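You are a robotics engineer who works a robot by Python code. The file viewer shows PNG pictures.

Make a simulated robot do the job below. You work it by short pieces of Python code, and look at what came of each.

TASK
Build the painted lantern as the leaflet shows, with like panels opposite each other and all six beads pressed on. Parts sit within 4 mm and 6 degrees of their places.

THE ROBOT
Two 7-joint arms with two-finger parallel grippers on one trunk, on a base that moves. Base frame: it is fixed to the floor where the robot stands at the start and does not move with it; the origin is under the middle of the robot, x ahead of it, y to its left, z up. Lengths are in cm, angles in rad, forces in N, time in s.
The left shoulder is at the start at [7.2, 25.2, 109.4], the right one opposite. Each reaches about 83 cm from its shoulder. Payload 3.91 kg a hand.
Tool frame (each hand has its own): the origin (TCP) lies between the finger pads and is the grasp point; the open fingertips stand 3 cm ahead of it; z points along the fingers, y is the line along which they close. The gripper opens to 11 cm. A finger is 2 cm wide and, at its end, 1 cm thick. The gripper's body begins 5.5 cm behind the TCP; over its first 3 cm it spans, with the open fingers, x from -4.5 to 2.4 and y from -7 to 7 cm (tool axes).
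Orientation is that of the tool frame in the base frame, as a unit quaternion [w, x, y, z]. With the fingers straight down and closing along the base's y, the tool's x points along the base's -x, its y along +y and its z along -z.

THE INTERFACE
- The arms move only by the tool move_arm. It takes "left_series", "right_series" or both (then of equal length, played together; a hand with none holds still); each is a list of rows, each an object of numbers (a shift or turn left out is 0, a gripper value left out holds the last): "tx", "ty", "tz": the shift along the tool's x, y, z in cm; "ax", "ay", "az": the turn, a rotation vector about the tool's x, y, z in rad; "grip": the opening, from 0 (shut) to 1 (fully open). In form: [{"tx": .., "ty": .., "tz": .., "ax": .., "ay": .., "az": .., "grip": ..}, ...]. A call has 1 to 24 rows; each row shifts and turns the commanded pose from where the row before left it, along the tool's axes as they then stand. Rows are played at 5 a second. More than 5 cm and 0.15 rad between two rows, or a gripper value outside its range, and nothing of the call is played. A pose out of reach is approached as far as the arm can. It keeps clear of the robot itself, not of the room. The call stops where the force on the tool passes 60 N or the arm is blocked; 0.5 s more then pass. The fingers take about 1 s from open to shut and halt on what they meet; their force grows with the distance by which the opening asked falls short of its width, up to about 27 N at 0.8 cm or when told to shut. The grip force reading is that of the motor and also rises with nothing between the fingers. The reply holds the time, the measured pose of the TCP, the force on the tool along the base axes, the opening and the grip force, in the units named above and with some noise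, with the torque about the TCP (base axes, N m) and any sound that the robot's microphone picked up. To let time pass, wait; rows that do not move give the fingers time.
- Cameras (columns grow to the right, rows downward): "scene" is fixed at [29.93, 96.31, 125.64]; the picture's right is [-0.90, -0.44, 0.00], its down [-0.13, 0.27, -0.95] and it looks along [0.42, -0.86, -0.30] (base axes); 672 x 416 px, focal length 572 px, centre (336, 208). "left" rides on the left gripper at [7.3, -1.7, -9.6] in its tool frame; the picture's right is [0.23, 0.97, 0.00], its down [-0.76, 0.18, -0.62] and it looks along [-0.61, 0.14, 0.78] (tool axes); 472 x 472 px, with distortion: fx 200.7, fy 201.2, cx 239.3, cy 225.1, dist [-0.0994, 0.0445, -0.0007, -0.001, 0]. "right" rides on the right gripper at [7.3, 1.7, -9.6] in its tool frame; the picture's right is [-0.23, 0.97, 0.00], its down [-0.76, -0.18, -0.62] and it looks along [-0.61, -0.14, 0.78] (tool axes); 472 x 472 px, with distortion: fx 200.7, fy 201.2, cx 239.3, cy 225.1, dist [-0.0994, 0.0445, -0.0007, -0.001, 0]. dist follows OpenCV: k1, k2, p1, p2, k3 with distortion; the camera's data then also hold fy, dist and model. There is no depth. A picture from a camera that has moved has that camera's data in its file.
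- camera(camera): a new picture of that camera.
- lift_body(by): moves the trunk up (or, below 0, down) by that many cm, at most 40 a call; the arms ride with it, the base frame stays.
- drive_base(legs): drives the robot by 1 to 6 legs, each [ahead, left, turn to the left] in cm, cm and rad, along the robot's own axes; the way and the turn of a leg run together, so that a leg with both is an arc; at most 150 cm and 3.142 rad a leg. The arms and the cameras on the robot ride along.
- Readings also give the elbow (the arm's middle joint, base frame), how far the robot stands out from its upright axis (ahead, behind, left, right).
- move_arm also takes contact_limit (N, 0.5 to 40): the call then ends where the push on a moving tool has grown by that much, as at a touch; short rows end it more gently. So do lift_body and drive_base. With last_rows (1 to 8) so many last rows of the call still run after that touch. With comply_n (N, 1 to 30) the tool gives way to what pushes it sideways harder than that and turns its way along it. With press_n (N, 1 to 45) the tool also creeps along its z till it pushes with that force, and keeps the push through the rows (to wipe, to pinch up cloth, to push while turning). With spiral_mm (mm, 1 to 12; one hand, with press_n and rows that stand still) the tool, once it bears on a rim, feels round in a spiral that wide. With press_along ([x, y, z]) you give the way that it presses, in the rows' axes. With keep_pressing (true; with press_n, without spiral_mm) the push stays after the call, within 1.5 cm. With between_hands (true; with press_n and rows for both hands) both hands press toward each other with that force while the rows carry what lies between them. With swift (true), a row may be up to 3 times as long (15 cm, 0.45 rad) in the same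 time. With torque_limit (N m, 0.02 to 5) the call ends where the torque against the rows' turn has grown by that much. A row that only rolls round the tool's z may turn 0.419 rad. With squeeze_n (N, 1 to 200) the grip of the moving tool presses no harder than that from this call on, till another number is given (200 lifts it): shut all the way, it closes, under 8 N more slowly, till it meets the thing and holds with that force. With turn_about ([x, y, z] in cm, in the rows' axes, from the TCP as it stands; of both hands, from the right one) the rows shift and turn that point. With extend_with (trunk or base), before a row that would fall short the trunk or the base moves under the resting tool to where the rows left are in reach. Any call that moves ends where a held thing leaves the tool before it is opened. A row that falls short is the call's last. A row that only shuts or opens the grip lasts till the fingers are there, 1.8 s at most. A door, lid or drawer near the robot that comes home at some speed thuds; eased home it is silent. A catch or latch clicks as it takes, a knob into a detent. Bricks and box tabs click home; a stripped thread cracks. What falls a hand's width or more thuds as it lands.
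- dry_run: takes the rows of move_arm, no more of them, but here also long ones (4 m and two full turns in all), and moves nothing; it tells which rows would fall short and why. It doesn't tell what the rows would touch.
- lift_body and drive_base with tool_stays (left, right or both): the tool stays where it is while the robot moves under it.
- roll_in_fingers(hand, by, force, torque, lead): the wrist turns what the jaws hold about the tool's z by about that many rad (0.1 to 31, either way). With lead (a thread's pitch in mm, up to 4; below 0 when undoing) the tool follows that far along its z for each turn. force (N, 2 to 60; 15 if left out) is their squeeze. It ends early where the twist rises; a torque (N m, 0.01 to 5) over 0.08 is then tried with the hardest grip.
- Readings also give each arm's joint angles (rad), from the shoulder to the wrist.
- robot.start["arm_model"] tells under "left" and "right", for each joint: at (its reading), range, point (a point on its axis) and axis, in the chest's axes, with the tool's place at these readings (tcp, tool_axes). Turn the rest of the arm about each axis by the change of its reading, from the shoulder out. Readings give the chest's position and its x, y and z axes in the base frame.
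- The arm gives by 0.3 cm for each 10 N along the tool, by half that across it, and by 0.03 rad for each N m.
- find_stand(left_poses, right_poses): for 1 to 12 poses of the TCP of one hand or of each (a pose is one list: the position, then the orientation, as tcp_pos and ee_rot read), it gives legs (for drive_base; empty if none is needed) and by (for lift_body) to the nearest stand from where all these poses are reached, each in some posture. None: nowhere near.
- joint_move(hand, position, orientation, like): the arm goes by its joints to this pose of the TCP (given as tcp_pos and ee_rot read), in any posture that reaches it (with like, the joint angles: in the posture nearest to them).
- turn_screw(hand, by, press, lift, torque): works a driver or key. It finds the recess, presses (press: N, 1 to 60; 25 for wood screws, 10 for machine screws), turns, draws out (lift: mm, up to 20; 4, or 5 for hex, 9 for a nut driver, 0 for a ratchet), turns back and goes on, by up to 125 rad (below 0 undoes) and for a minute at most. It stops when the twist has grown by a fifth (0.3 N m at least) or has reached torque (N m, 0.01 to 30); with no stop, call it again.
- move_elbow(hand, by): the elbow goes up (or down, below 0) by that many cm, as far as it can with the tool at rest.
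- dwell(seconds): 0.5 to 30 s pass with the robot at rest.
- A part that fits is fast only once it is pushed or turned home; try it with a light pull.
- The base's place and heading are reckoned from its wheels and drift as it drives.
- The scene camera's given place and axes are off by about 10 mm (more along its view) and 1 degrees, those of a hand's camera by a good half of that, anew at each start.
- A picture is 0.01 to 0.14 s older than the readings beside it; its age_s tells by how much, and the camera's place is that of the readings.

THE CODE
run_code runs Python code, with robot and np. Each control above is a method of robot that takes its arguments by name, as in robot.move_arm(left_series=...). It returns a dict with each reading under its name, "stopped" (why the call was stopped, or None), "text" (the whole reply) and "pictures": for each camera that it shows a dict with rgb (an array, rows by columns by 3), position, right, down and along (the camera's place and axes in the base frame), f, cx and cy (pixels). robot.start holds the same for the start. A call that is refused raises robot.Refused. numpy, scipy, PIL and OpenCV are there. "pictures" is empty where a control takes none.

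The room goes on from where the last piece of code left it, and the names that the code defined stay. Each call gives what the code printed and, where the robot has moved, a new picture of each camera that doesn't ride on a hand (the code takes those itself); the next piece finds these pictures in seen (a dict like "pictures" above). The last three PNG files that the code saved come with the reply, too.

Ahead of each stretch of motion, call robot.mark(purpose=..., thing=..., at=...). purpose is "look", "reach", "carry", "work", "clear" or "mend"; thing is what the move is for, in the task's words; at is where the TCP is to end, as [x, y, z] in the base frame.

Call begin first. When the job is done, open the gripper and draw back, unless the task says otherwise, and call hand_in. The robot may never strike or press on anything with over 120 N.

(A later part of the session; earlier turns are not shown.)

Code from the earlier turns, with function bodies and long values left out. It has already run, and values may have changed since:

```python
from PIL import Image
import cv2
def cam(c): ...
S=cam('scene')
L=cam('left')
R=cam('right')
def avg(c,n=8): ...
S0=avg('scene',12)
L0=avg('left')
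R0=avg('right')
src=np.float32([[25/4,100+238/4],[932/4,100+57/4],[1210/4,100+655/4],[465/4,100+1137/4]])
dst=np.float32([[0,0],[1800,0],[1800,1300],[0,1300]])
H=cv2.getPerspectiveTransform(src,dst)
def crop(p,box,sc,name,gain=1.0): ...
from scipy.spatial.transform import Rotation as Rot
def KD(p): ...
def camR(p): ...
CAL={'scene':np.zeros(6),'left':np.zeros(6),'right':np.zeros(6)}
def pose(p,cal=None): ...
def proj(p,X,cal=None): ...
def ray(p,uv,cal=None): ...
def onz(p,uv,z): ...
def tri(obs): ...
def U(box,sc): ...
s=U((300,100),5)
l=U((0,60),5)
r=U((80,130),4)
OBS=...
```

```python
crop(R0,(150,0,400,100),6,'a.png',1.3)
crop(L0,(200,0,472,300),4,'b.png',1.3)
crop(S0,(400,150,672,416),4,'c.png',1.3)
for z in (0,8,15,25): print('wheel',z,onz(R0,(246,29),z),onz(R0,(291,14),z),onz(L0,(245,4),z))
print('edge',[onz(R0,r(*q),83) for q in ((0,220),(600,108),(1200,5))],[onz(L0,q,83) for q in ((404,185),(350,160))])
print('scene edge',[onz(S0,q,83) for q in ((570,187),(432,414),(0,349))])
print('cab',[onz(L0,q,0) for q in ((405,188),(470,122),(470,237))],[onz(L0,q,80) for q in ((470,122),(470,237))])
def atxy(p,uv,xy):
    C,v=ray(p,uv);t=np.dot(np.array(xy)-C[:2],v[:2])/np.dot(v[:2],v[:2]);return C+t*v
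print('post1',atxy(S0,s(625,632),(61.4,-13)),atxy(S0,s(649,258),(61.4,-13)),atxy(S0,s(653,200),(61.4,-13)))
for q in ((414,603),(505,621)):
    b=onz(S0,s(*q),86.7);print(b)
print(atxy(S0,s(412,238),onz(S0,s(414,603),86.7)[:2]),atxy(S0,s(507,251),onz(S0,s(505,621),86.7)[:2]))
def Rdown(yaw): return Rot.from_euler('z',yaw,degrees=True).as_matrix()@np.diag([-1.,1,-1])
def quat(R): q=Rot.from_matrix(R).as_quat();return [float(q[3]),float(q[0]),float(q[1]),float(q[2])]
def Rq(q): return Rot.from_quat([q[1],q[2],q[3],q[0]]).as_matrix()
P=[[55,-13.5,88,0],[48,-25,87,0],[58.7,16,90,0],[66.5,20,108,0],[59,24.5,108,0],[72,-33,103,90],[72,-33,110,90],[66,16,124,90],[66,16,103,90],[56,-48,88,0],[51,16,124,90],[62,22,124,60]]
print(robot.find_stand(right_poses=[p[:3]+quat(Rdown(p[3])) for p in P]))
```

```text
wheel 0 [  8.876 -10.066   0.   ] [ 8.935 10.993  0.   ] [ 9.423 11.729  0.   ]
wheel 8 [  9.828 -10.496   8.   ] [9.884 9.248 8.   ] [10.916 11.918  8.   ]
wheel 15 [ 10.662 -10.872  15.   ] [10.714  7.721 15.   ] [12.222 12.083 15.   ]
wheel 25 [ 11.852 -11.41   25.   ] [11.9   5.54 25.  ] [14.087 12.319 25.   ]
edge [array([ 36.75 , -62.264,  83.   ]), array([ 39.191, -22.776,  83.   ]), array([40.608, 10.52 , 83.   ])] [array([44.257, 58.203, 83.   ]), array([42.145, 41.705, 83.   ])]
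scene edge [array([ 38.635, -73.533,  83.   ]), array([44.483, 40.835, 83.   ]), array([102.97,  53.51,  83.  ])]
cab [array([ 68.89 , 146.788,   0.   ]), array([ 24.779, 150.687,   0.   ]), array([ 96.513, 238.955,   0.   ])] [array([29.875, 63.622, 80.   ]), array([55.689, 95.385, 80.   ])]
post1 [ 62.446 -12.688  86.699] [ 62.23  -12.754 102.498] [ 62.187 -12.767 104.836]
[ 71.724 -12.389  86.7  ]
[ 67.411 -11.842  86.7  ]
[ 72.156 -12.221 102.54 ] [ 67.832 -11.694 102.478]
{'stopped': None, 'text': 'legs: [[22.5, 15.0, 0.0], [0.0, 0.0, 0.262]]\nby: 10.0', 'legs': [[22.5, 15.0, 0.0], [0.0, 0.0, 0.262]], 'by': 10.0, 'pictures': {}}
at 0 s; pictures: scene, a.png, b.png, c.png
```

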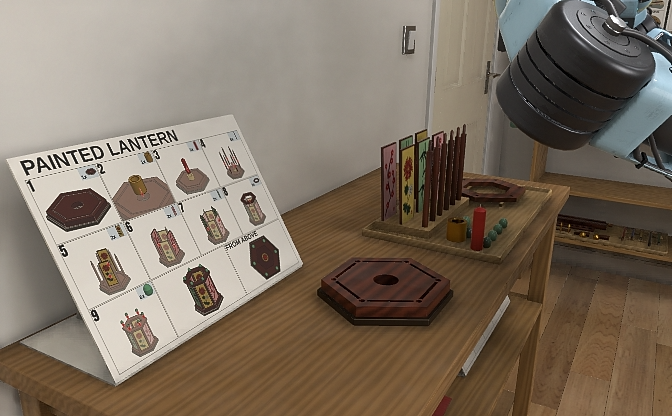

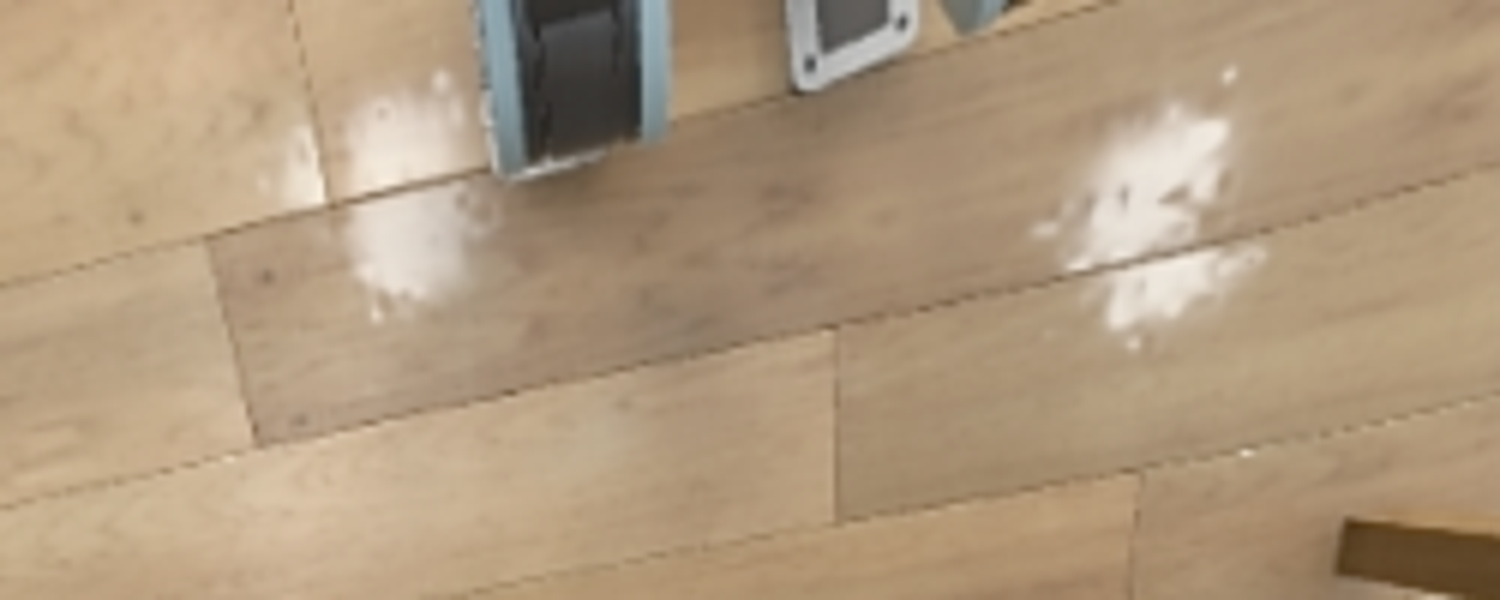

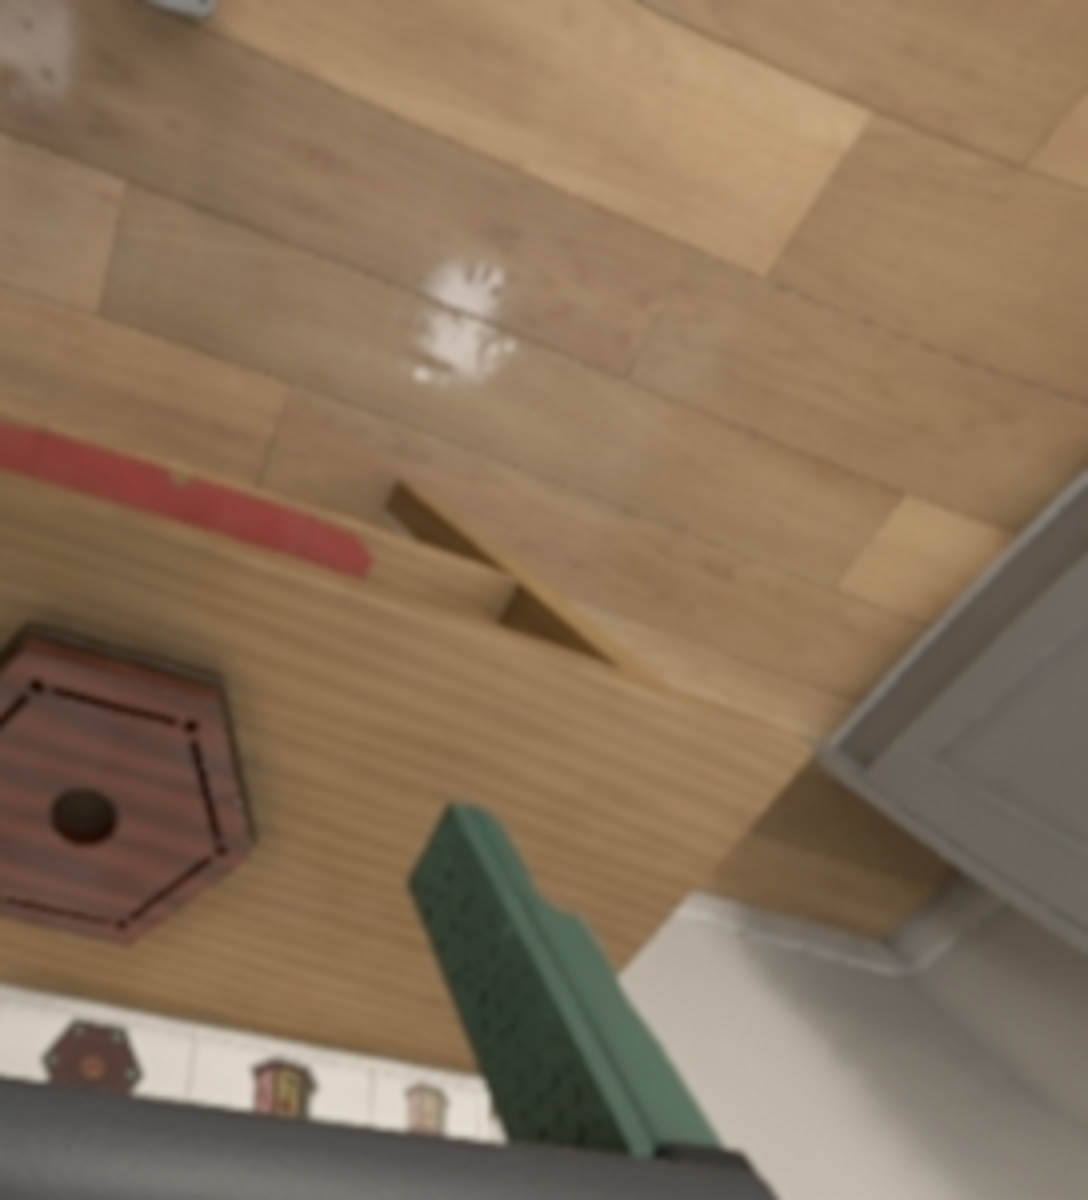

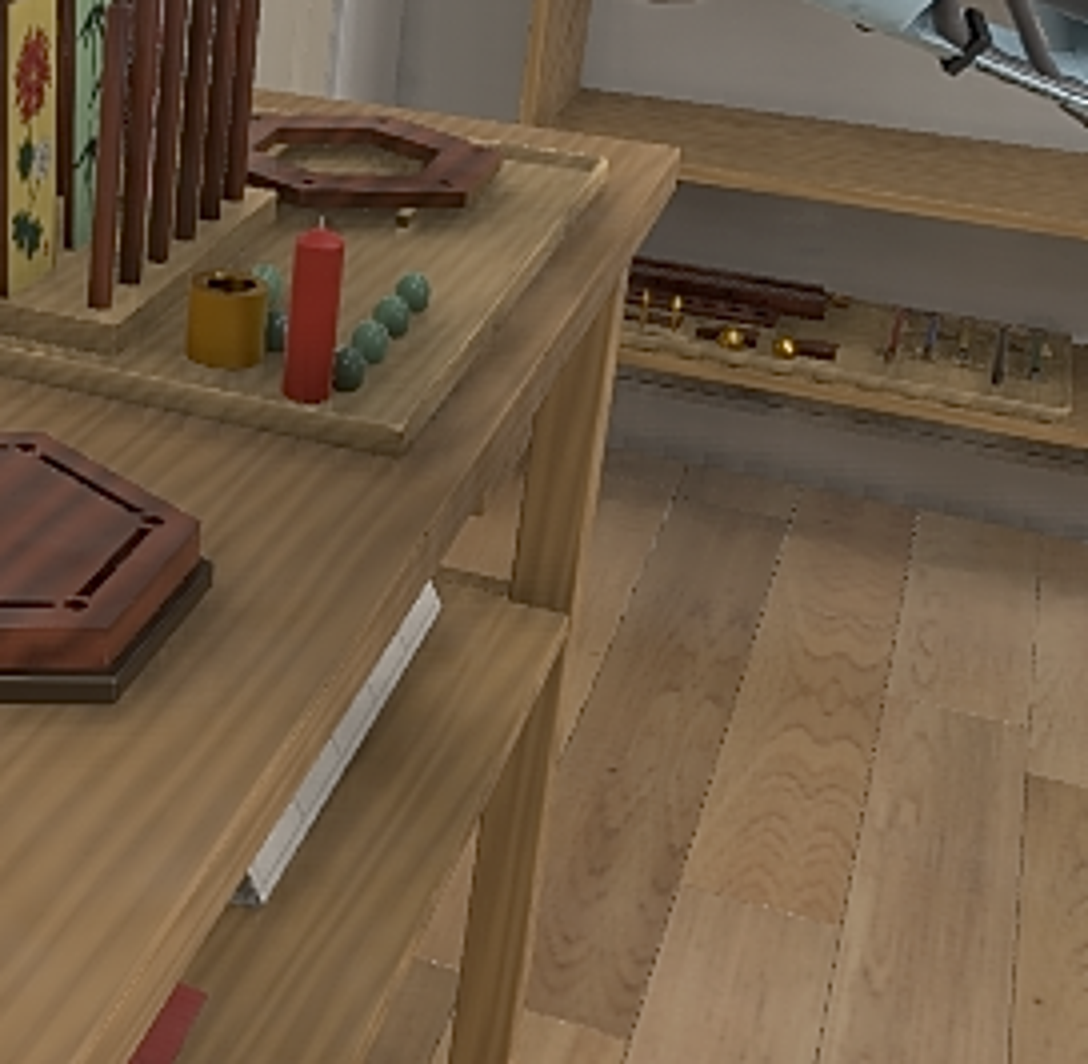

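```python
AM=robot.start['arm_model']['right']
AX=np.array(AM['axis']);AX/=np.linalg.norm(AX,axis=1)[:,None];PT=np.array(AM['point']);Q0=np.array(AM['at']);RG=np.array(AM['range'])
def rod(a,t):
    K=np.array([[0,-a[2],a[1]],[a[2],0,-a[0]],[-a[1],a[0],0]]);return np.eye(3)+np.sin(t)*K+(1-np.cos(t))*K@K
def fk(q):
    R=np.eye(3);t=np.zeros(3);ax=[];pt=[]
    for i in range(7):
        ax.append(R@AX[i]);pt.append(R@PT[i]+t)
        Ri=rod(AX[i],q[i]-Q0[i]);t=t+R@(PT[i]-Ri@PT[i]);R=R@Ri
    return R@np.array(AM['tcp'])+t,R@np.array(AM['tool_axes']).T,np.array(ax),np.array(pt)
def ik(p,Rt,q=None,it=80):
    q=(Q0 if q is None else q).copy();mid=RG.mean(1);hw=(RG[:,1]-RG[:,0])/2
    for k in range(it):
        x,R,ax,pt=fk(q)
        e=np.r_[(p-x)/30,Rot.from_matrix(Rt@R.T).as_rotvec()]
        J=np.vstack([np.cross(ax,x-pt).T/30,ax.T])
        Ji=J.T@np.linalg.inv(J@J.T+1e-3*np.eye(6))
        g=-((q-mid)/hw)**5*0.3*(k<it-10)
        dq=Ji@e+(np.eye(7)-Ji@J)@g
        dq*=min(1,0.3/np.abs(dq).max());q=np.clip(q+dq,RG[:,0],RG[:,1])
    return q,np.linalg.norm(e),pt[3]
Rc0=np.array(robot.start['chest axes']).T
def test(x,y,h,lift,pitch,P,cx=5.4):
    Rz=Rot.from_euler('z',h,degrees=True).as_matrix();Rc=Rz@Rot.from_euler('y',pitch,degrees=True).as_matrix()
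    c=np.array([x,y,0])+Rz@np.array([cx,0,110.5+lift])
    for p in P:
        q,e,el=ik(Rc.T@(np.array(p[:3])-c),Rc.T@Rdown(p[3]))
        print(p,q.round(2),round(e,3),'marg',np.minimum(q-RG[:,0],RG[:,1]-q).min().round(2),'elb',(Rc@el+c).round(0))
P=[[55,-13.5,88,0],[48,-12,87,90],[48,-25,87,0],[58.7,16,90,0],[61,-13,108,0],[66.5,20,104,0],[59,24.5,104,0],[72,-33,103,90],[72,-33,103,-90],[72,-15,110,90],[66,16,124,90],[56,-48,88,0],[51,16,124,90],[62,22,124,147],[62,22,124,-33],[55,10,124,147],[55,22,124,27],[50,0,112,0]]
test(15,9,25,12,30,P);print();test(15,9,25,12,10,P,2)
```

```text
[55, -13.5, 88, 0] [ 1.07  1.6  -1.19  2.46 -2.08  1.16 -1.74] 0.0 marg 0.06 elb [ 48. -40. 121.]
[48, -12, 87, 90] [ 0.86  1.57 -1.18  2.51 -2.35  1.2  -3.  ] 0.232 marg 0.0 elb [ 48. -40. 119.]
[48, -25, 87, 0] [ 0.97  1.99 -1.53  2.49 -2.31  0.67 -1.83] 0.0 marg 0.03 elb [ 41. -41. 131.]
[58.7, 16, 90, 0] [ 1.9   0.6  -1.74  2.   -1.84  1.39 -1.27] 0.0 marg 0.52 elb [ 65. -14. 115.]
[61, -13, 108, 0] [ 1.52  1.63 -0.8   2.38 -1.41  1.68 -1.93] 0.0 marg 0.13 elb [ 47. -40. 123.]
[66.5, 20, 104, 0] [ 2.2   0.52 -1.67  1.73 -1.48  1.51 -1.51] 0.0 marg 0.49 elb [ 65. -11. 125.]
[59, 24.5, 104, 0] [ 2.22  0.37 -1.68  1.8  -1.47  1.49 -1.28] 0.0 marg 0.52 elb [ 65.  -6. 125.]
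[72, -33, 103, 90] [ 1.78  1.79 -1.31  1.75 -1.51  1.51 -3.  ] 1.3 marg 0.0 elb [ 43. -42. 124.]
[72, -33, 103, -90] [ 1.13  1.88 -0.85  1.75 -1.36  1.32 -1.19] 0.0 marg 0.69 elb [ 43. -41. 129.]
[72, -15, 110, 90] [ 1.9   1.44 -1.13  1.96 -1.5   1.81 -3.  ] 0.759 marg 0.0 elb [ 52. -37. 121.]
[66, 16, 124, 90] [ 2.36  0.54 -1.27  1.63 -1.3   1.98 -3.  ] 0.096 marg 0.0 elb [ 64. -12. 130.]
[56, -48, 88, 0] [ 1.81  2.13 -1.94  1.71 -1.49  0.95 -3.  ] 0.177 marg 0.0 elb [ 31. -44. 125.]
[51, 16, 124, 90] [ 2.47  0.49 -1.27  2.02 -1.05  1.83 -2.62] 0.0 marg 0.18 elb [ 63. -11. 134.]
[62, 22, 124, 147] [ 2.21  0.3  -1.05  1.54 -1.4   2.01 -3.  ] 0.945 marg 0.0 elb [ 64.  -4. 127.]
[62, 22, 124, -33] [ 2.57  0.4  -1.56  1.58 -1.12  1.75 -0.9 ] 0.0 marg 0.25 elb [ 62.  -8. 136.]
[55, 10, 124, 147] [ 2.06  0.47 -0.76  2.02 -1.09  2.01 -3.  ] 0.632 marg 0.0 elb [ 65. -10. 123.]
[55, 22, 124, 27] [ 2.57  0.38 -1.47  1.76 -1.08  1.74 -1.73] 0.0 marg 0.26 elb [ 62.  -7. 136.]
[50, 0, 112, 0] [ 2.32  1.09 -1.35  2.51 -1.16  1.69 -1.16] 0.124 marg 0.0 elb [ 60. -29. 126.]

[55, -13.5, 88, 0] [ 0.86  1.52 -1.26  2.36 -2.03  1.21 -1.78] 0.0 marg 0.15 elb [ 47. -41. 119.]
[48, -12, 87, 90] [ 0.99  1.49 -1.58  2.51 -2.26  1.22 -3.  ] 0.126 marg 0.0 elb [ 47. -40. 118.]
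[48, -25, 87, 0] [ 0.55  1.92 -1.38  2.43 -2.21  0.72 -1.85] 0.0 marg 0.08 elb [ 41. -43. 130.]
[58.7, 16, 90, 0] [ 1.56  0.57 -1.75  1.87 -1.81  1.36 -1.36] 0.0 marg 0.64 elb [ 62. -14. 116.]
[61, -13, 108, 0] [ 1.59  1.52 -1.24  2.28 -1.46  1.71 -1.94] 0.0 marg 0.23 elb [ 47. -40. 122.]
[66.5, 20, 104, 0] [ 1.88  0.47 -1.74  1.59 -1.45  1.47 -1.61] 0.0 marg 0.54 elb [ 62. -10. 126.]
[59, 24.5, 104, 0] [ 1.9   0.34 -1.74  1.68 -1.43  1.44 -1.38] 0.0 marg 0.57 elb [ 62.  -6. 127.]
[72, -33, 103, 90] [ 1.5   1.69 -1.35  1.67 -1.55  1.54 -3.  ] 1.291 marg 0.0 elb [ 43. -43. 123.]
[72, -33, 103, -90] [ 1.09  1.71 -1.    1.66 -1.5   1.48 -1.16] 0.0 marg 0.53 elb [ 43. -43. 125.]
[72, -15, 110, 90] [ 1.74  1.37 -1.35  1.85 -1.51  1.77 -3.  ] 0.788 marg 0.0 elb [ 51. -37. 123.]
[66, 16, 124, 90] [ 1.99  0.5  -1.29  1.51 -1.36  1.97 -3.  ] 0.193 marg 0.0 elb [ 62. -12. 131.]
[56, -48, 88, 0] [ 1.39  2.04 -1.9   1.68 -1.46  0.91 -3.  ] 0.127 marg 0.0 elb [ 32. -45. 126.]
[51, 16, 124, 90] [ 2.18  0.5  -1.4   1.94 -1.07  1.77 -2.75] 0.0 marg 0.24 elb [ 60. -13. 136.]
[62, 22, 124, 147] [ 1.89  0.29 -1.13  1.45 -1.46  2.01 -3.  ] 1.053 marg 0.0 elb [ 61.  -5. 128.]
[62, 22, 124, -33] [ 2.3   0.35 -1.74  1.46 -1.06  1.66 -1.04] 0.0 marg 0.34 elb [ 58.  -8. 139.]
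[55, 10, 124, 147] [ 1.72  0.48 -0.82  1.92 -1.19  2.01 -3.  ] 0.75 marg 0.0 elb [ 63. -12. 123.]
[55, 22, 124, 27] [ 2.31  0.35 -1.64  1.66 -1.04  1.65 -1.87] 0.0 marg 0.36 elb [ 58.  -8. 139.]
[50, 0, 112, 0] [ 2.1   1.07 -1.57  2.51 -1.22  1.61 -1.26] 0.0 marg 0.0 elb [ 57. -30. 129.]
at 0 s; pictures: none, as the robot has not moved
```

```python
th=np.radians(28);V=np.array([[np.sin(th),-(1-np.cos(th))],[1-np.cos(th),np.sin(th)]])/th
a,b=np.linalg.solve(V,[8,7])
robot.mark(purpose='reach',thing='candle cup',at=[44.5,5.4,130.5])
o=robot.lift_body(by=12);print(o['text'])
if o['stopped'] is None:
    o=robot.drive_base(legs=[[float(a),float(b),float(th)]]);print(o['text'])
ST=o
def shot(c='right',n=6):
    p=avg(c,n);p['name']=c;return p
R1=shot();L1=shot('left')
Image.fromarray(np.hstack([L1['rgb'],R1['rgb']])).resize((1888,944),Image.LANCZOS).save('b.png')
print([cam('right')['position'] for i in range(5)])
```

```text
t: 2.1
left_tcp_pos: [40.25, 16.25, 127.19]
left_ee_rot: [-0.001, 0.0, 1.0, 0.001]
left_wrist_force: [-0.7, 0.8, -0.4]
left_ft_torque: [0.02, 0.03, 0.0]
left_gripper_width: 11.0
left_grip_force: 0.0
left_joint angles: [2.157, 0.609, -1.227, 1.785, 1.967, -2.009, 1.311]
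left_elbow: [30.2, 41.82, 132.4]
right_tcp_pos: [31.61, -18.69, 130.46]
right_ee_rot: [-0.001, 0.0, 1.0, 0.0]
right_wrist_force: [-0.2, 0.4, 0.8]
right_ft_torque: [0.0, 0.01, 0.01]
right_gripper_width: 11.01
right_grip_force: 0.1
right_joint angles: [2.283, 0.731, -1.175, 2.0, -0.927, 2.011, -1.656]
right_elbow: [26.55, -45.24, 134.5]
trunk travel left (down, up): [-47.8, 3.6]
robot x, y, heading: [0.22, -0.01, -0.004]
stands out: [44.8, 28.0, 49.3, 52.7]
chest position: [1.49, 0.0, 122.98]
chest axes: [[0.9625, 0.0, -0.2713], [0.0, 1.0, 0.0], [0.2713, 0.0, 0.9625]]
t: 4.3
left_tcp_pos: [35.32, 40.12, 127.21]
left_ee_rot: [0.0, -0.243, 0.97, 0.0]
left_wrist_force: [-0.3, 0.3, 0.0]
left_ft_torque: [-0.04, -0.02, -0.01]
left_gripper_width: 11.0
left_grip_force: 0.0
left_joint angles: [2.159, 0.611, -1.225, 1.787, 1.969, -2.009, 1.312]
left_elbow: [14.57, 58.22, 132.5]
right_tcp_pos: [44.19, 5.48, 130.46]
right_ee_rot: [0.0, -0.243, 0.97, -0.001]
right_wrist_force: [0.1, -0.7, 1.0]
right_ft_torque: [-0.05, -0.05, 0.01]
right_gripper_width: 11.01
right_grip_force: 0.0
right_joint angles: [2.285, 0.731, -1.175, 2.002, -0.927, 2.009, -1.655]
right_elbow: [52.27, -20.4, 134.67]
trunk travel left (down, up): [-47.8, 3.7]
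robot x, y, heading: [7.48, 6.7, 0.489]
stands out: [44.6, 28.0, 49.3, 52.7]
chest position: [8.82, 7.53, 123.02]
chest axes: [[0.8494, 0.4531, -0.2707], [-0.4707, 0.8823, -0.0002], [0.2387, 0.1276, 0.9627]]
[array([ 37.04,   3.24, 140.06]), array([ 37.04,   3.24, 140.06]), array([ 37.04,   3.24, 140.06]), array([ 37.04,   3.24, 140.06]), array([ 37.04,   3.24, 140.06])]
at 4 s; pictures: scene, b.png
```

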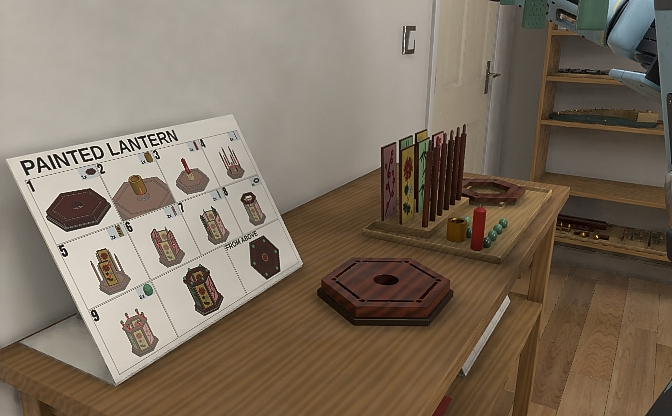

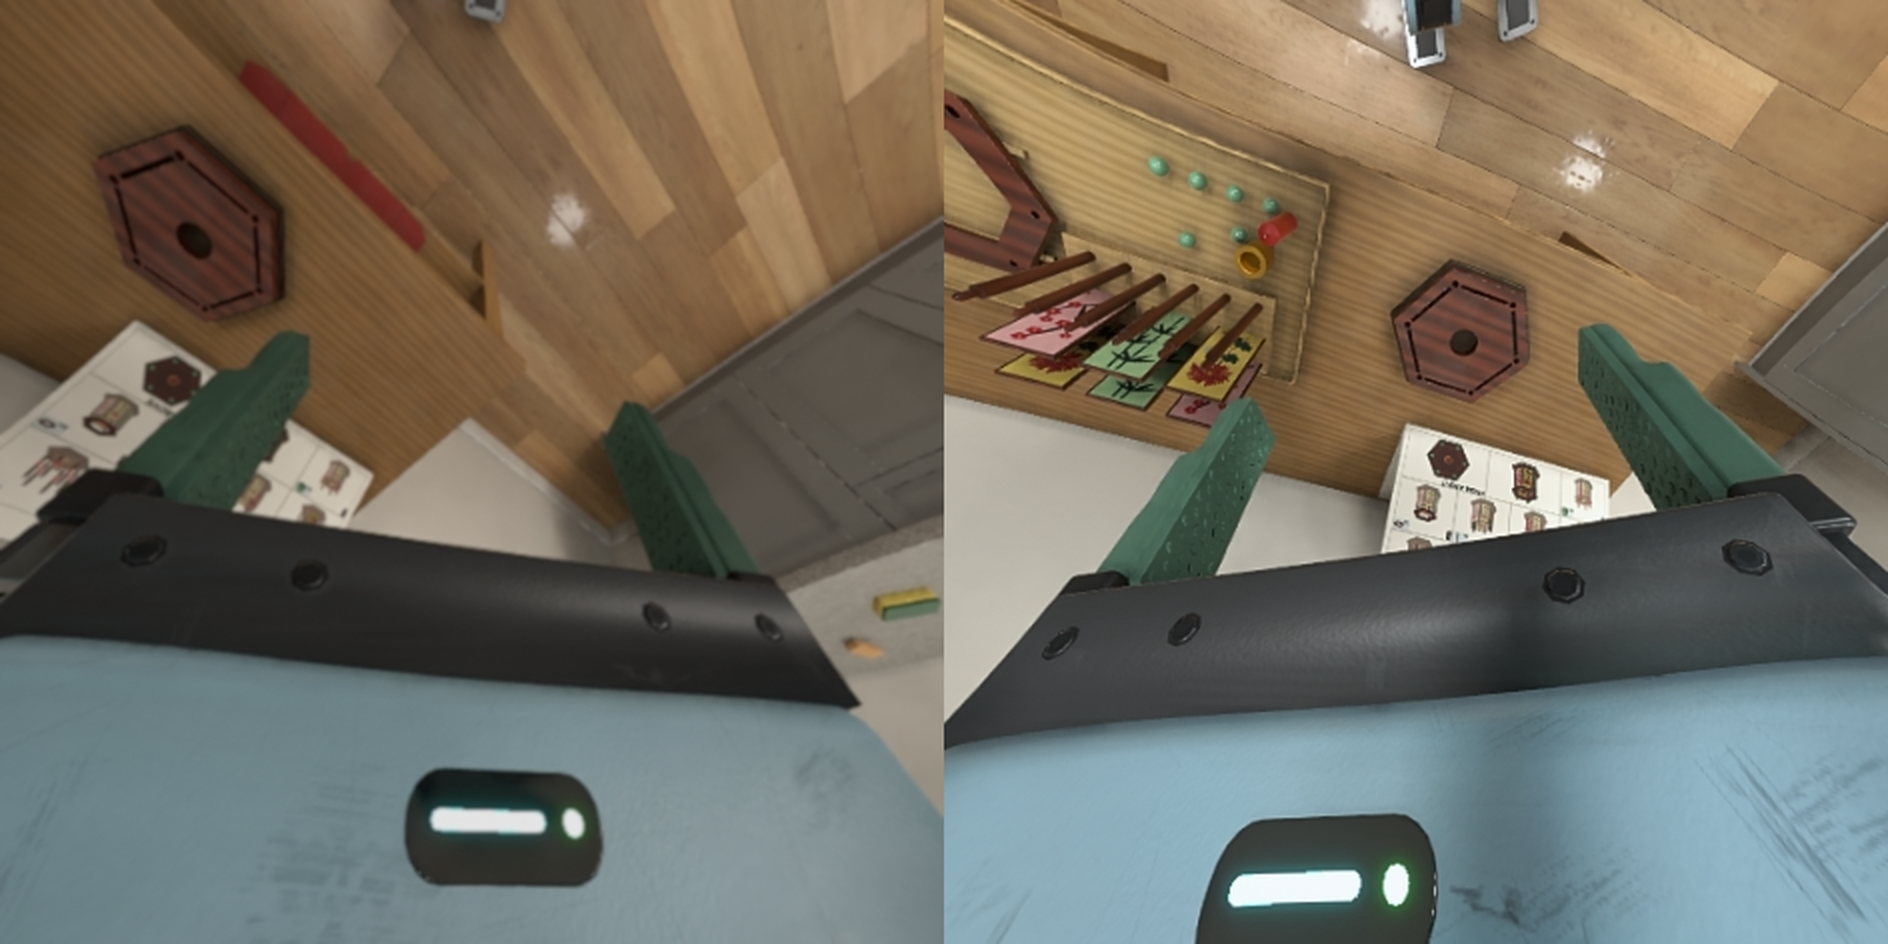

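```python
from scipy.spatial.transform import Slerp
def cur(): return np.array(ST['right_tcp_pos']),Rq(ST['right_ee_rot'])
CMD=list(cur())
def RT(yaw,tilt=0,roll=0): # tilt>0: body leans to the camera side
    return Rdown(yaw)@Rot.from_euler('y',-tilt,degrees=True).as_matrix()@Rot.from_euler('x',roll,degrees=True).as_matrix()
def ypr(R):
    e=Rot.from_matrix(R@np.diag([-1.,1,-1])).as_euler('ZYX',degrees=True);return np.array([e[0],-e[1],-e[2]])
def plan(wps,v=4.0,w=0.14,blend=3.0,start=None,ease=True):
    p0,R0_=start if start is not None else CMD
    Ps=[np.array(p0,float)];Rs=[R0_]
    for p,R in wps: Ps.append(np.array(p,float));Rs.append(Rs[-1] if R is None else R)
    T=[0]
    for i in range(1,len(Ps)):
        T.append(T[-1]+max(np.linalg.norm(Ps[i]-Ps[i-1])/v,Rot.from_matrix(Rs[i-1].T@Rs[i]).magnitude()/w,1e-3))
    T=np.array(T);Ps=np.array(Ps);sl=Slerp(T,Rot.from_matrix(Rs))
    lin=lambda t:np.array([np.interp(t,T,Ps[:,k]) for k in range(3)])
    def pos(t):
        for i in range(1,len(T)-1):
            a=min(0.45,blend/max(1e-6,np.linalg.norm(Ps[i]-Ps[i-1])))*(T[i]-T[i-1]);b=min(0.45,blend/max(1e-6,np.linalg.norm(Ps[i+1]-Ps[i])))*(T[i+1]-T[i])
            if T[i]-a<t<T[i]+b:
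                u=(t-T[i]+a)/(a+b);return (1-u)**2*lin(T[i]-a)+2*u*(1-u)*Ps[i]+u*u*lin(T[i]+b)
        return lin(t)
    if ease and T[-1]>1.5:
        n=int(np.ceil(T[-1]+1));wt=np.ones(n);wt[0]=wt[-1]=.5
    else: wt=np.ones(int(np.ceil(T[-1]-1e-9)))
    ts=np.clip(np.cumsum(wt)/wt.sum()*T[-1],0,T[-1])
    return [(pos(t),sl(t).as_matrix()) for t in ts]
def torows(ps,start=None):
    p,R=start if start is not None else CMD;rows=[]
    for q,Q in ps:
        d=R.T@(q-p);a=Rot.from_matrix(R.T@Q).as_rotvec()
        rows.append(dict(zip(('tx','ty','tz','ax','ay','az'),map(float,np.r_[d,a]))));p,R=q,Q
    return rows
KN=('t:','left_','right_','trunk travel','robot x','stands out','chest ')
def rep(o,tag=''):
    p,R=cur()
    print(tag,'p',p,'ypr',ypr(R).round(1),'F',o['right_wrist_force'],'T',o['right_ft_torque'],'w',o['right_gripper_width'],'g',o['right_grip_force'],'|',' / '.join(x for x in o['text'].split('\n') if not x.startswith(KN)))
def play(rows,**k):
    global ST
    ST=robot.move_arm(right_series=rows,**k);return ST
def go(wps,grip=None,gat=0,v=4.0,w=0.14,blend=3.0,still=0,tag='',ease=True,**k):
    global CMD
    ps=plan(wps,v,w,blend,ease=ease);rows=torows(ps)
    if grip is not None: rows[min(gat,len(rows)-1)]['grip']=grip/11
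    rows+=[{'tx':0.} for _ in range(still)]
    nc=int(np.ceil(len(rows)/24));m=int(np.ceil(len(rows)/nc))
    for i in range(0,len(rows),m):
        o=play(rows[i:i+m],**k)
        if o['stopped']: break
    CMD=list(cur()) if o['stopped'] else list(ps[-1])
    rep(o,tag);return o
def dry(wps):
    print(robot.dry_run(right_series=torows([(np.array(p,float),R) for p,R in wps]))['text'])
dry([([49,-9,112],RT(-3.6,10)),([53,-13.5,97],RT(-3.6,10)),([55,-13.5,89],RT(-3.6,10)),([55,-13.5,99],RT(-3.6,10)),([58.7,16,92],RT(-3.6,10)),([60,-35,104],RT(-3.6)),([66.5,20,104],RT(-3.6)),([59,24.5,104],RT(-30)),([71,-33,104],RT(-93)),([66,16,122],RT(-93)),([62,22,122],RT(-33)),([55,22,122],RT(-153)),([51,16,122],RT(-93)),([48,-48,100],RT(-93)),([48,-48,88],RT(-93)),([48,-12,88],RT(-93))])
robot.mark(purpose='reach',thing='candle cup',at=[55,-13.5,89.4])
o=go([([49,-9,112],RT(-3.6,10))],grip=6.0)
print(o['right_joint angles'],o['right_elbow'],o['chest position'])
R2=shot();crop(R2,(0,0,472,330),3.5,'a.png',1.2)
S2=shot('scene');crop(S2,(380,0,620,260),5,'b.png',1.2)
```

```text
Traceback (most recent call last):
  File "code7", line 55, in <module>
    dry([([49,-9,112],RT(-3.6,10)),([53,-13.5,97],RT(-3.6,10)),([55,-13.5,89],RT(-3.6,10)),([55,-13.5,99],RT(-3.6,10)),([58.7,16,92],RT(-3.6,10)),([60,-35,104],RT(-3.6)),([66.5,20,104],RT(-3.6)),([59,24.5,104],RT(-30)),([71,-33,104],RT(-93)),([66,16,122],RT(-93)),([62,22,122],RT(-33)),([55,22,122],RT(-153)),([51,16,122],RT(-93)),([48,-48,100],RT(-93)),([48,-48,88],RT(-93)),([48,-12,88],RT(-93))])
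    ~~~^^^^^^^^^^^^^^^^^^^^^^^^^^^^^^^^^^^^^^^^^^^^^^^^^^^^^^^^^^^^^^^^^^^^^^^^^^^^^^^^^^^^^^^^^^^^^^^^^^^^^^^^^^^^^^^^^^^^^^^^^^^^^^^^^^^^^^^^^^^^^^^^^^^^^^^^^^^^^^^^^^^^^^^^^^^^^^^^^^^^^^^^^^^^^^^^^^^^^^^^^^^^^^^^^^^^^^^^^^^^^^^^^^^^^^^^^^^^^^^^^^^^^^^^^^^^^^^^^^^^^^^^^^^^^^^^^^^^^^^^^^^^^^^^^^^^^^^^^^^^^^^^^^^^^^^^^^^^^^^^^^^^^^^^^^^^^^^^^^^^^^^^^^^^^^^^^^^^^^^^^^^^^^^^^^^^^^^^^^^^^^^^^^^^^^^^
  File "code7", line 54, in dry
    print(robot.dry_run(right_series=torows([(np.array(p,float),R) for p,R in wps]))['text'])
          ~~~~~~~~~~~~~^^^^^^^^^^^^^^^^^^^^^^^^^^^^^^^^^^^^^^^^^^^^^^^^^^^^^^^^^^^^^
Refused: row 14 goes too far
at 4 s; pictures: scene
```

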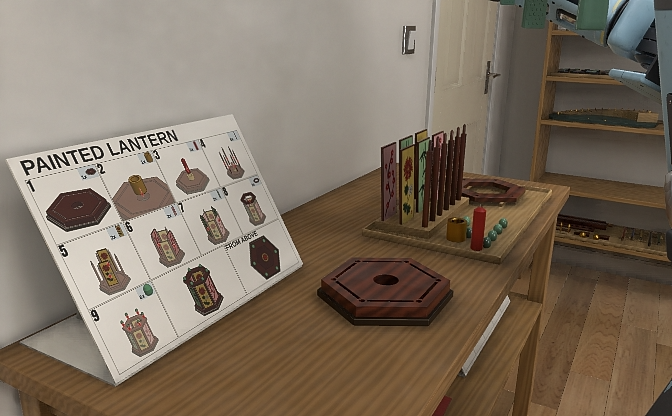

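```python
print(RT(0,10))
dry([([49,-9,112],RT(-3.6,10)),([53,-13.5,97],RT(-3.6,10)),([55,-13.5,89],RT(-3.6,10)),([55,-13.5,99],RT(-3.6,10)),([58.7,16,92],RT(-3.6,10)),([60,-35,104],RT(-3.6)),([66.5,20,104],RT(-3.6)),([59,24.5,104],RT(-30))])
dry([([71,-33,104],RT(-93)),([66,16,122],RT(-93)),([62,22,122],RT(-33)),([55,22,122],RT(-153)),([51,16,122],RT(-93)),([48,-48,100],RT(-93)),([48,-48,88],RT(-93)),([48,-12,88],RT(-93))])
```

```text
[[-0.985  0.     0.174]
 [ 0.     1.     0.   ]
 [-0.174  0.    -0.985]]
right hand would fall short: row 1, 2 (row 1: joint 4 at its end (1 is at the shoulder); short by 1.3 cm and 0.035 rad; another posture of the arm reaches the last pose; with extend_with the robot looks for a place from which the rows are in reach)
every row is in reach
at 4 s; pictures: scene
```

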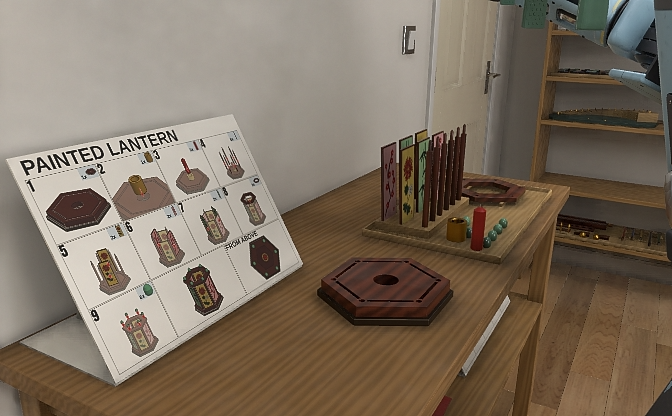

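```python
dry([([52,-10,111],RT(-3.6,4)),([54,-13.5,97],RT(-3.6,8)),([55,-13.5,89],RT(-3.6,8))])
robot.mark(purpose='reach',thing='candle cup',at=[55,-13.5,89.4])
o=go([([52,-10,111],RT(-3.6,4))],grip=6.0)
print(o['right_joint angles'],o['right_elbow'],o['chest position'])
R2=shot();crop(R2,(0,0,472,330),3.5,'a.png',1.2)
S2=shot('scene');crop(S2,(380,0,620,260),5,'b.png',1.2)
```

```text
every row is in reach
 p [ 51.93 -10.02 110.95] ypr [-3.3  3.7 -0.1] F [-0.6, 0.1, 0.2] T [0.02, -0.02, 0.0] w 6.04 g 0.1 | right joints allow a turn about the tool's z of: [4.538, -1.222]
[2.126, 1.454, -1.576, 2.379, -1.415, 1.726, -1.66] [43.68, -39.46, 124.3] [8.82, 7.52, 122.99]
at 6 s; pictures: scene, a.png, b.png
```

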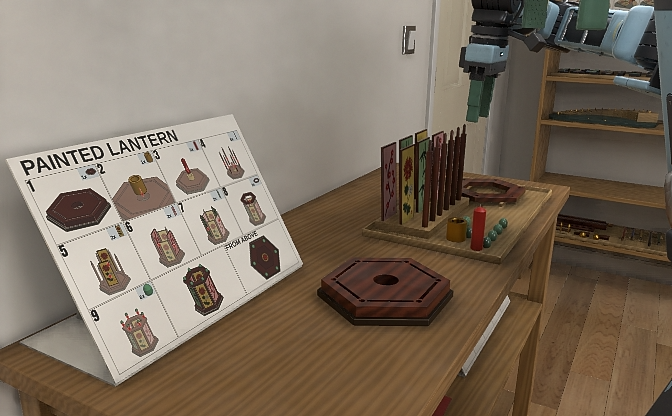

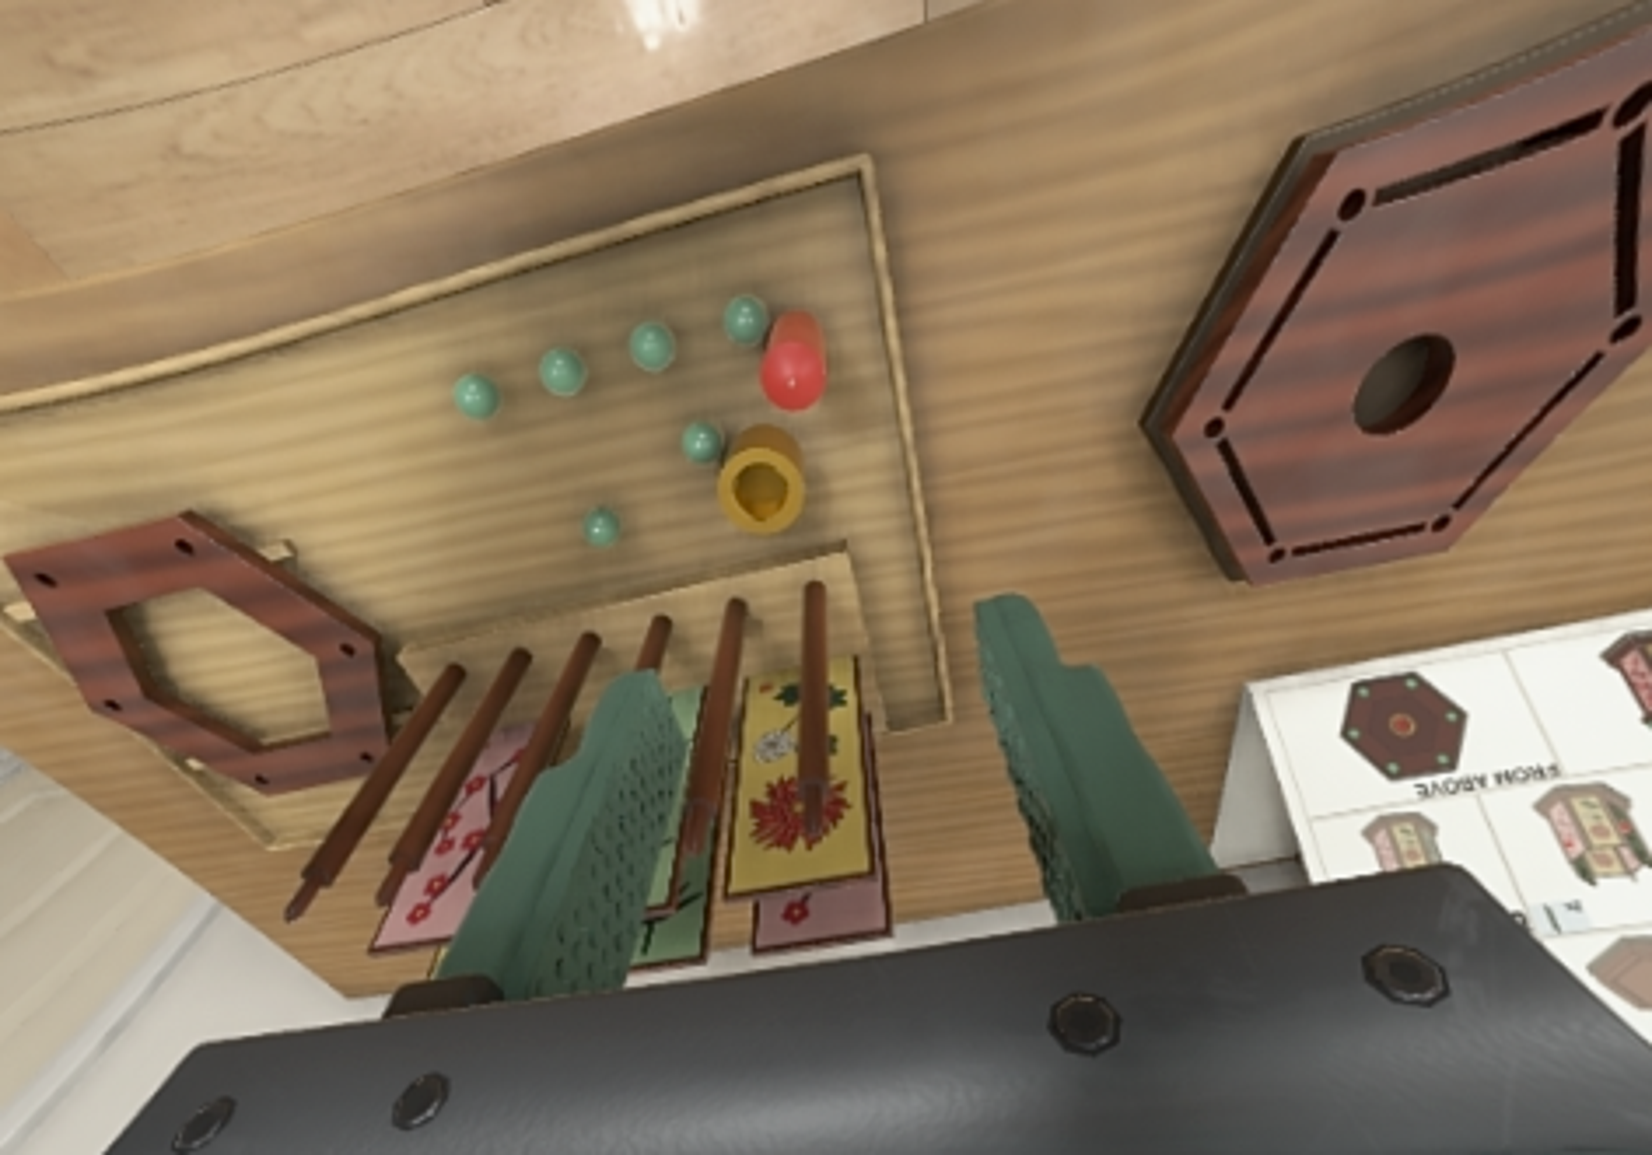

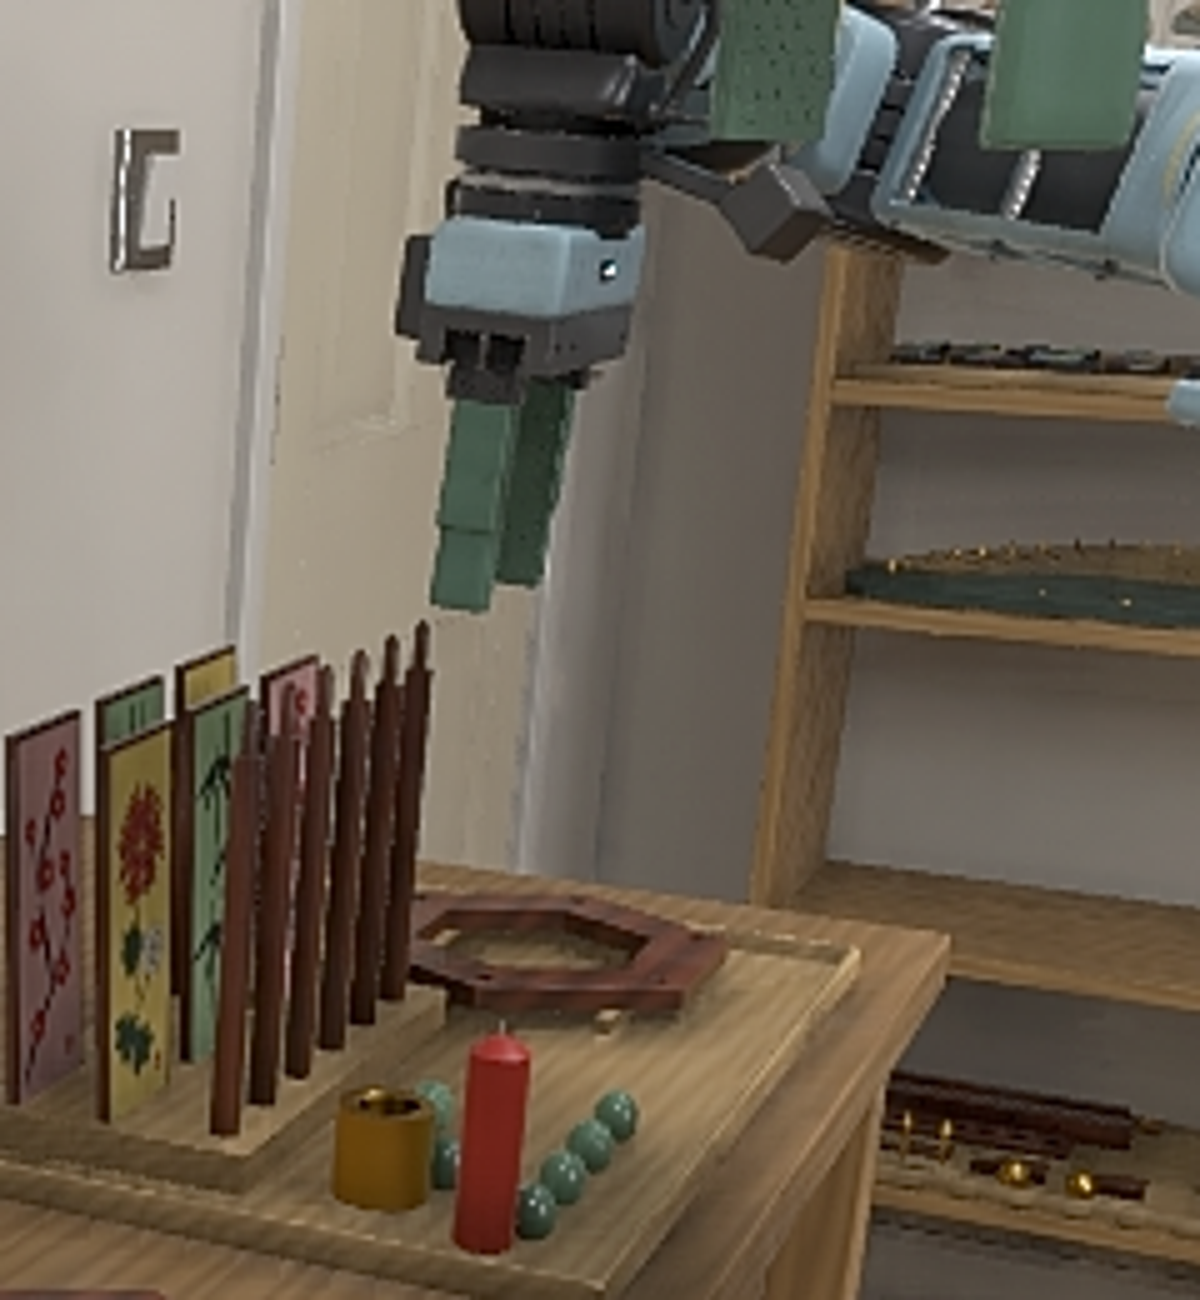

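```python
from scipy.ndimage import map_coordinates,gaussian_filter,gaussian_filter1d
def rays(p,uv):
    K,d=KD(p);C,R=pose(p)
    n=cv2.undistortPointsIter(np.array(uv,float).reshape(-1,1,2),K,d,None,None,(3,60,1e-10))[:,0]
    v=np.c_[n,np.ones(len(n))]@R.T;return C,v/np.linalg.norm(v,axis=1)[:,None]
def onzs(p,uv,z):
    C,v=rays(p,uv);return C+v*((z-C[2])/v[:,2])[:,None]
def samp(im,uv): return map_coordinates(im,[uv[:,1],uv[:,0]],order=3,mode='nearest')
def rect(p,c,half,z,sc=40,gain=1.3):
    # top view: up=+x, left=+y
    hx,hy=(half,half) if np.isscalar(half) else half
    X,Y=np.meshgrid(c[0]+hx-(np.arange(int(2*hx*sc))+.5)/sc,c[1]+hy-(np.arange(int(2*hy*sc))+.5)/sc,indexing='ij')
    uv=proj(p,np.c_[X.ravel(),Y.ravel(),np.full(X.size,z)]).astype(np.float32)
    im=cv2.remap(p['rgb'],uv[:,0].reshape(X.shape),uv[:,1].reshape(X.shape),cv2.INTER_CUBIC)
    return (255*(im/255.)**(1/gain)).astype(np.uint8)
Image.fromarray(np.vstack([np.hstack([rect(p,(58.7,16),12,86,25) for p in ps]) for ps in ((S0,L0,L1),(R0,R1,R2))])).save('a.png')
Image.fromarray(np.vstack([np.hstack([rect(p,(53,-17),12,85,25) for p in ps]) for ps in ((R0,R1,R2),)])).save('b.png')
crop(R1,(0,30,310,230),5.5,'c.png',1.3)
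```

```text
at 6 s; pictures: a.png, b.png, c.png
```

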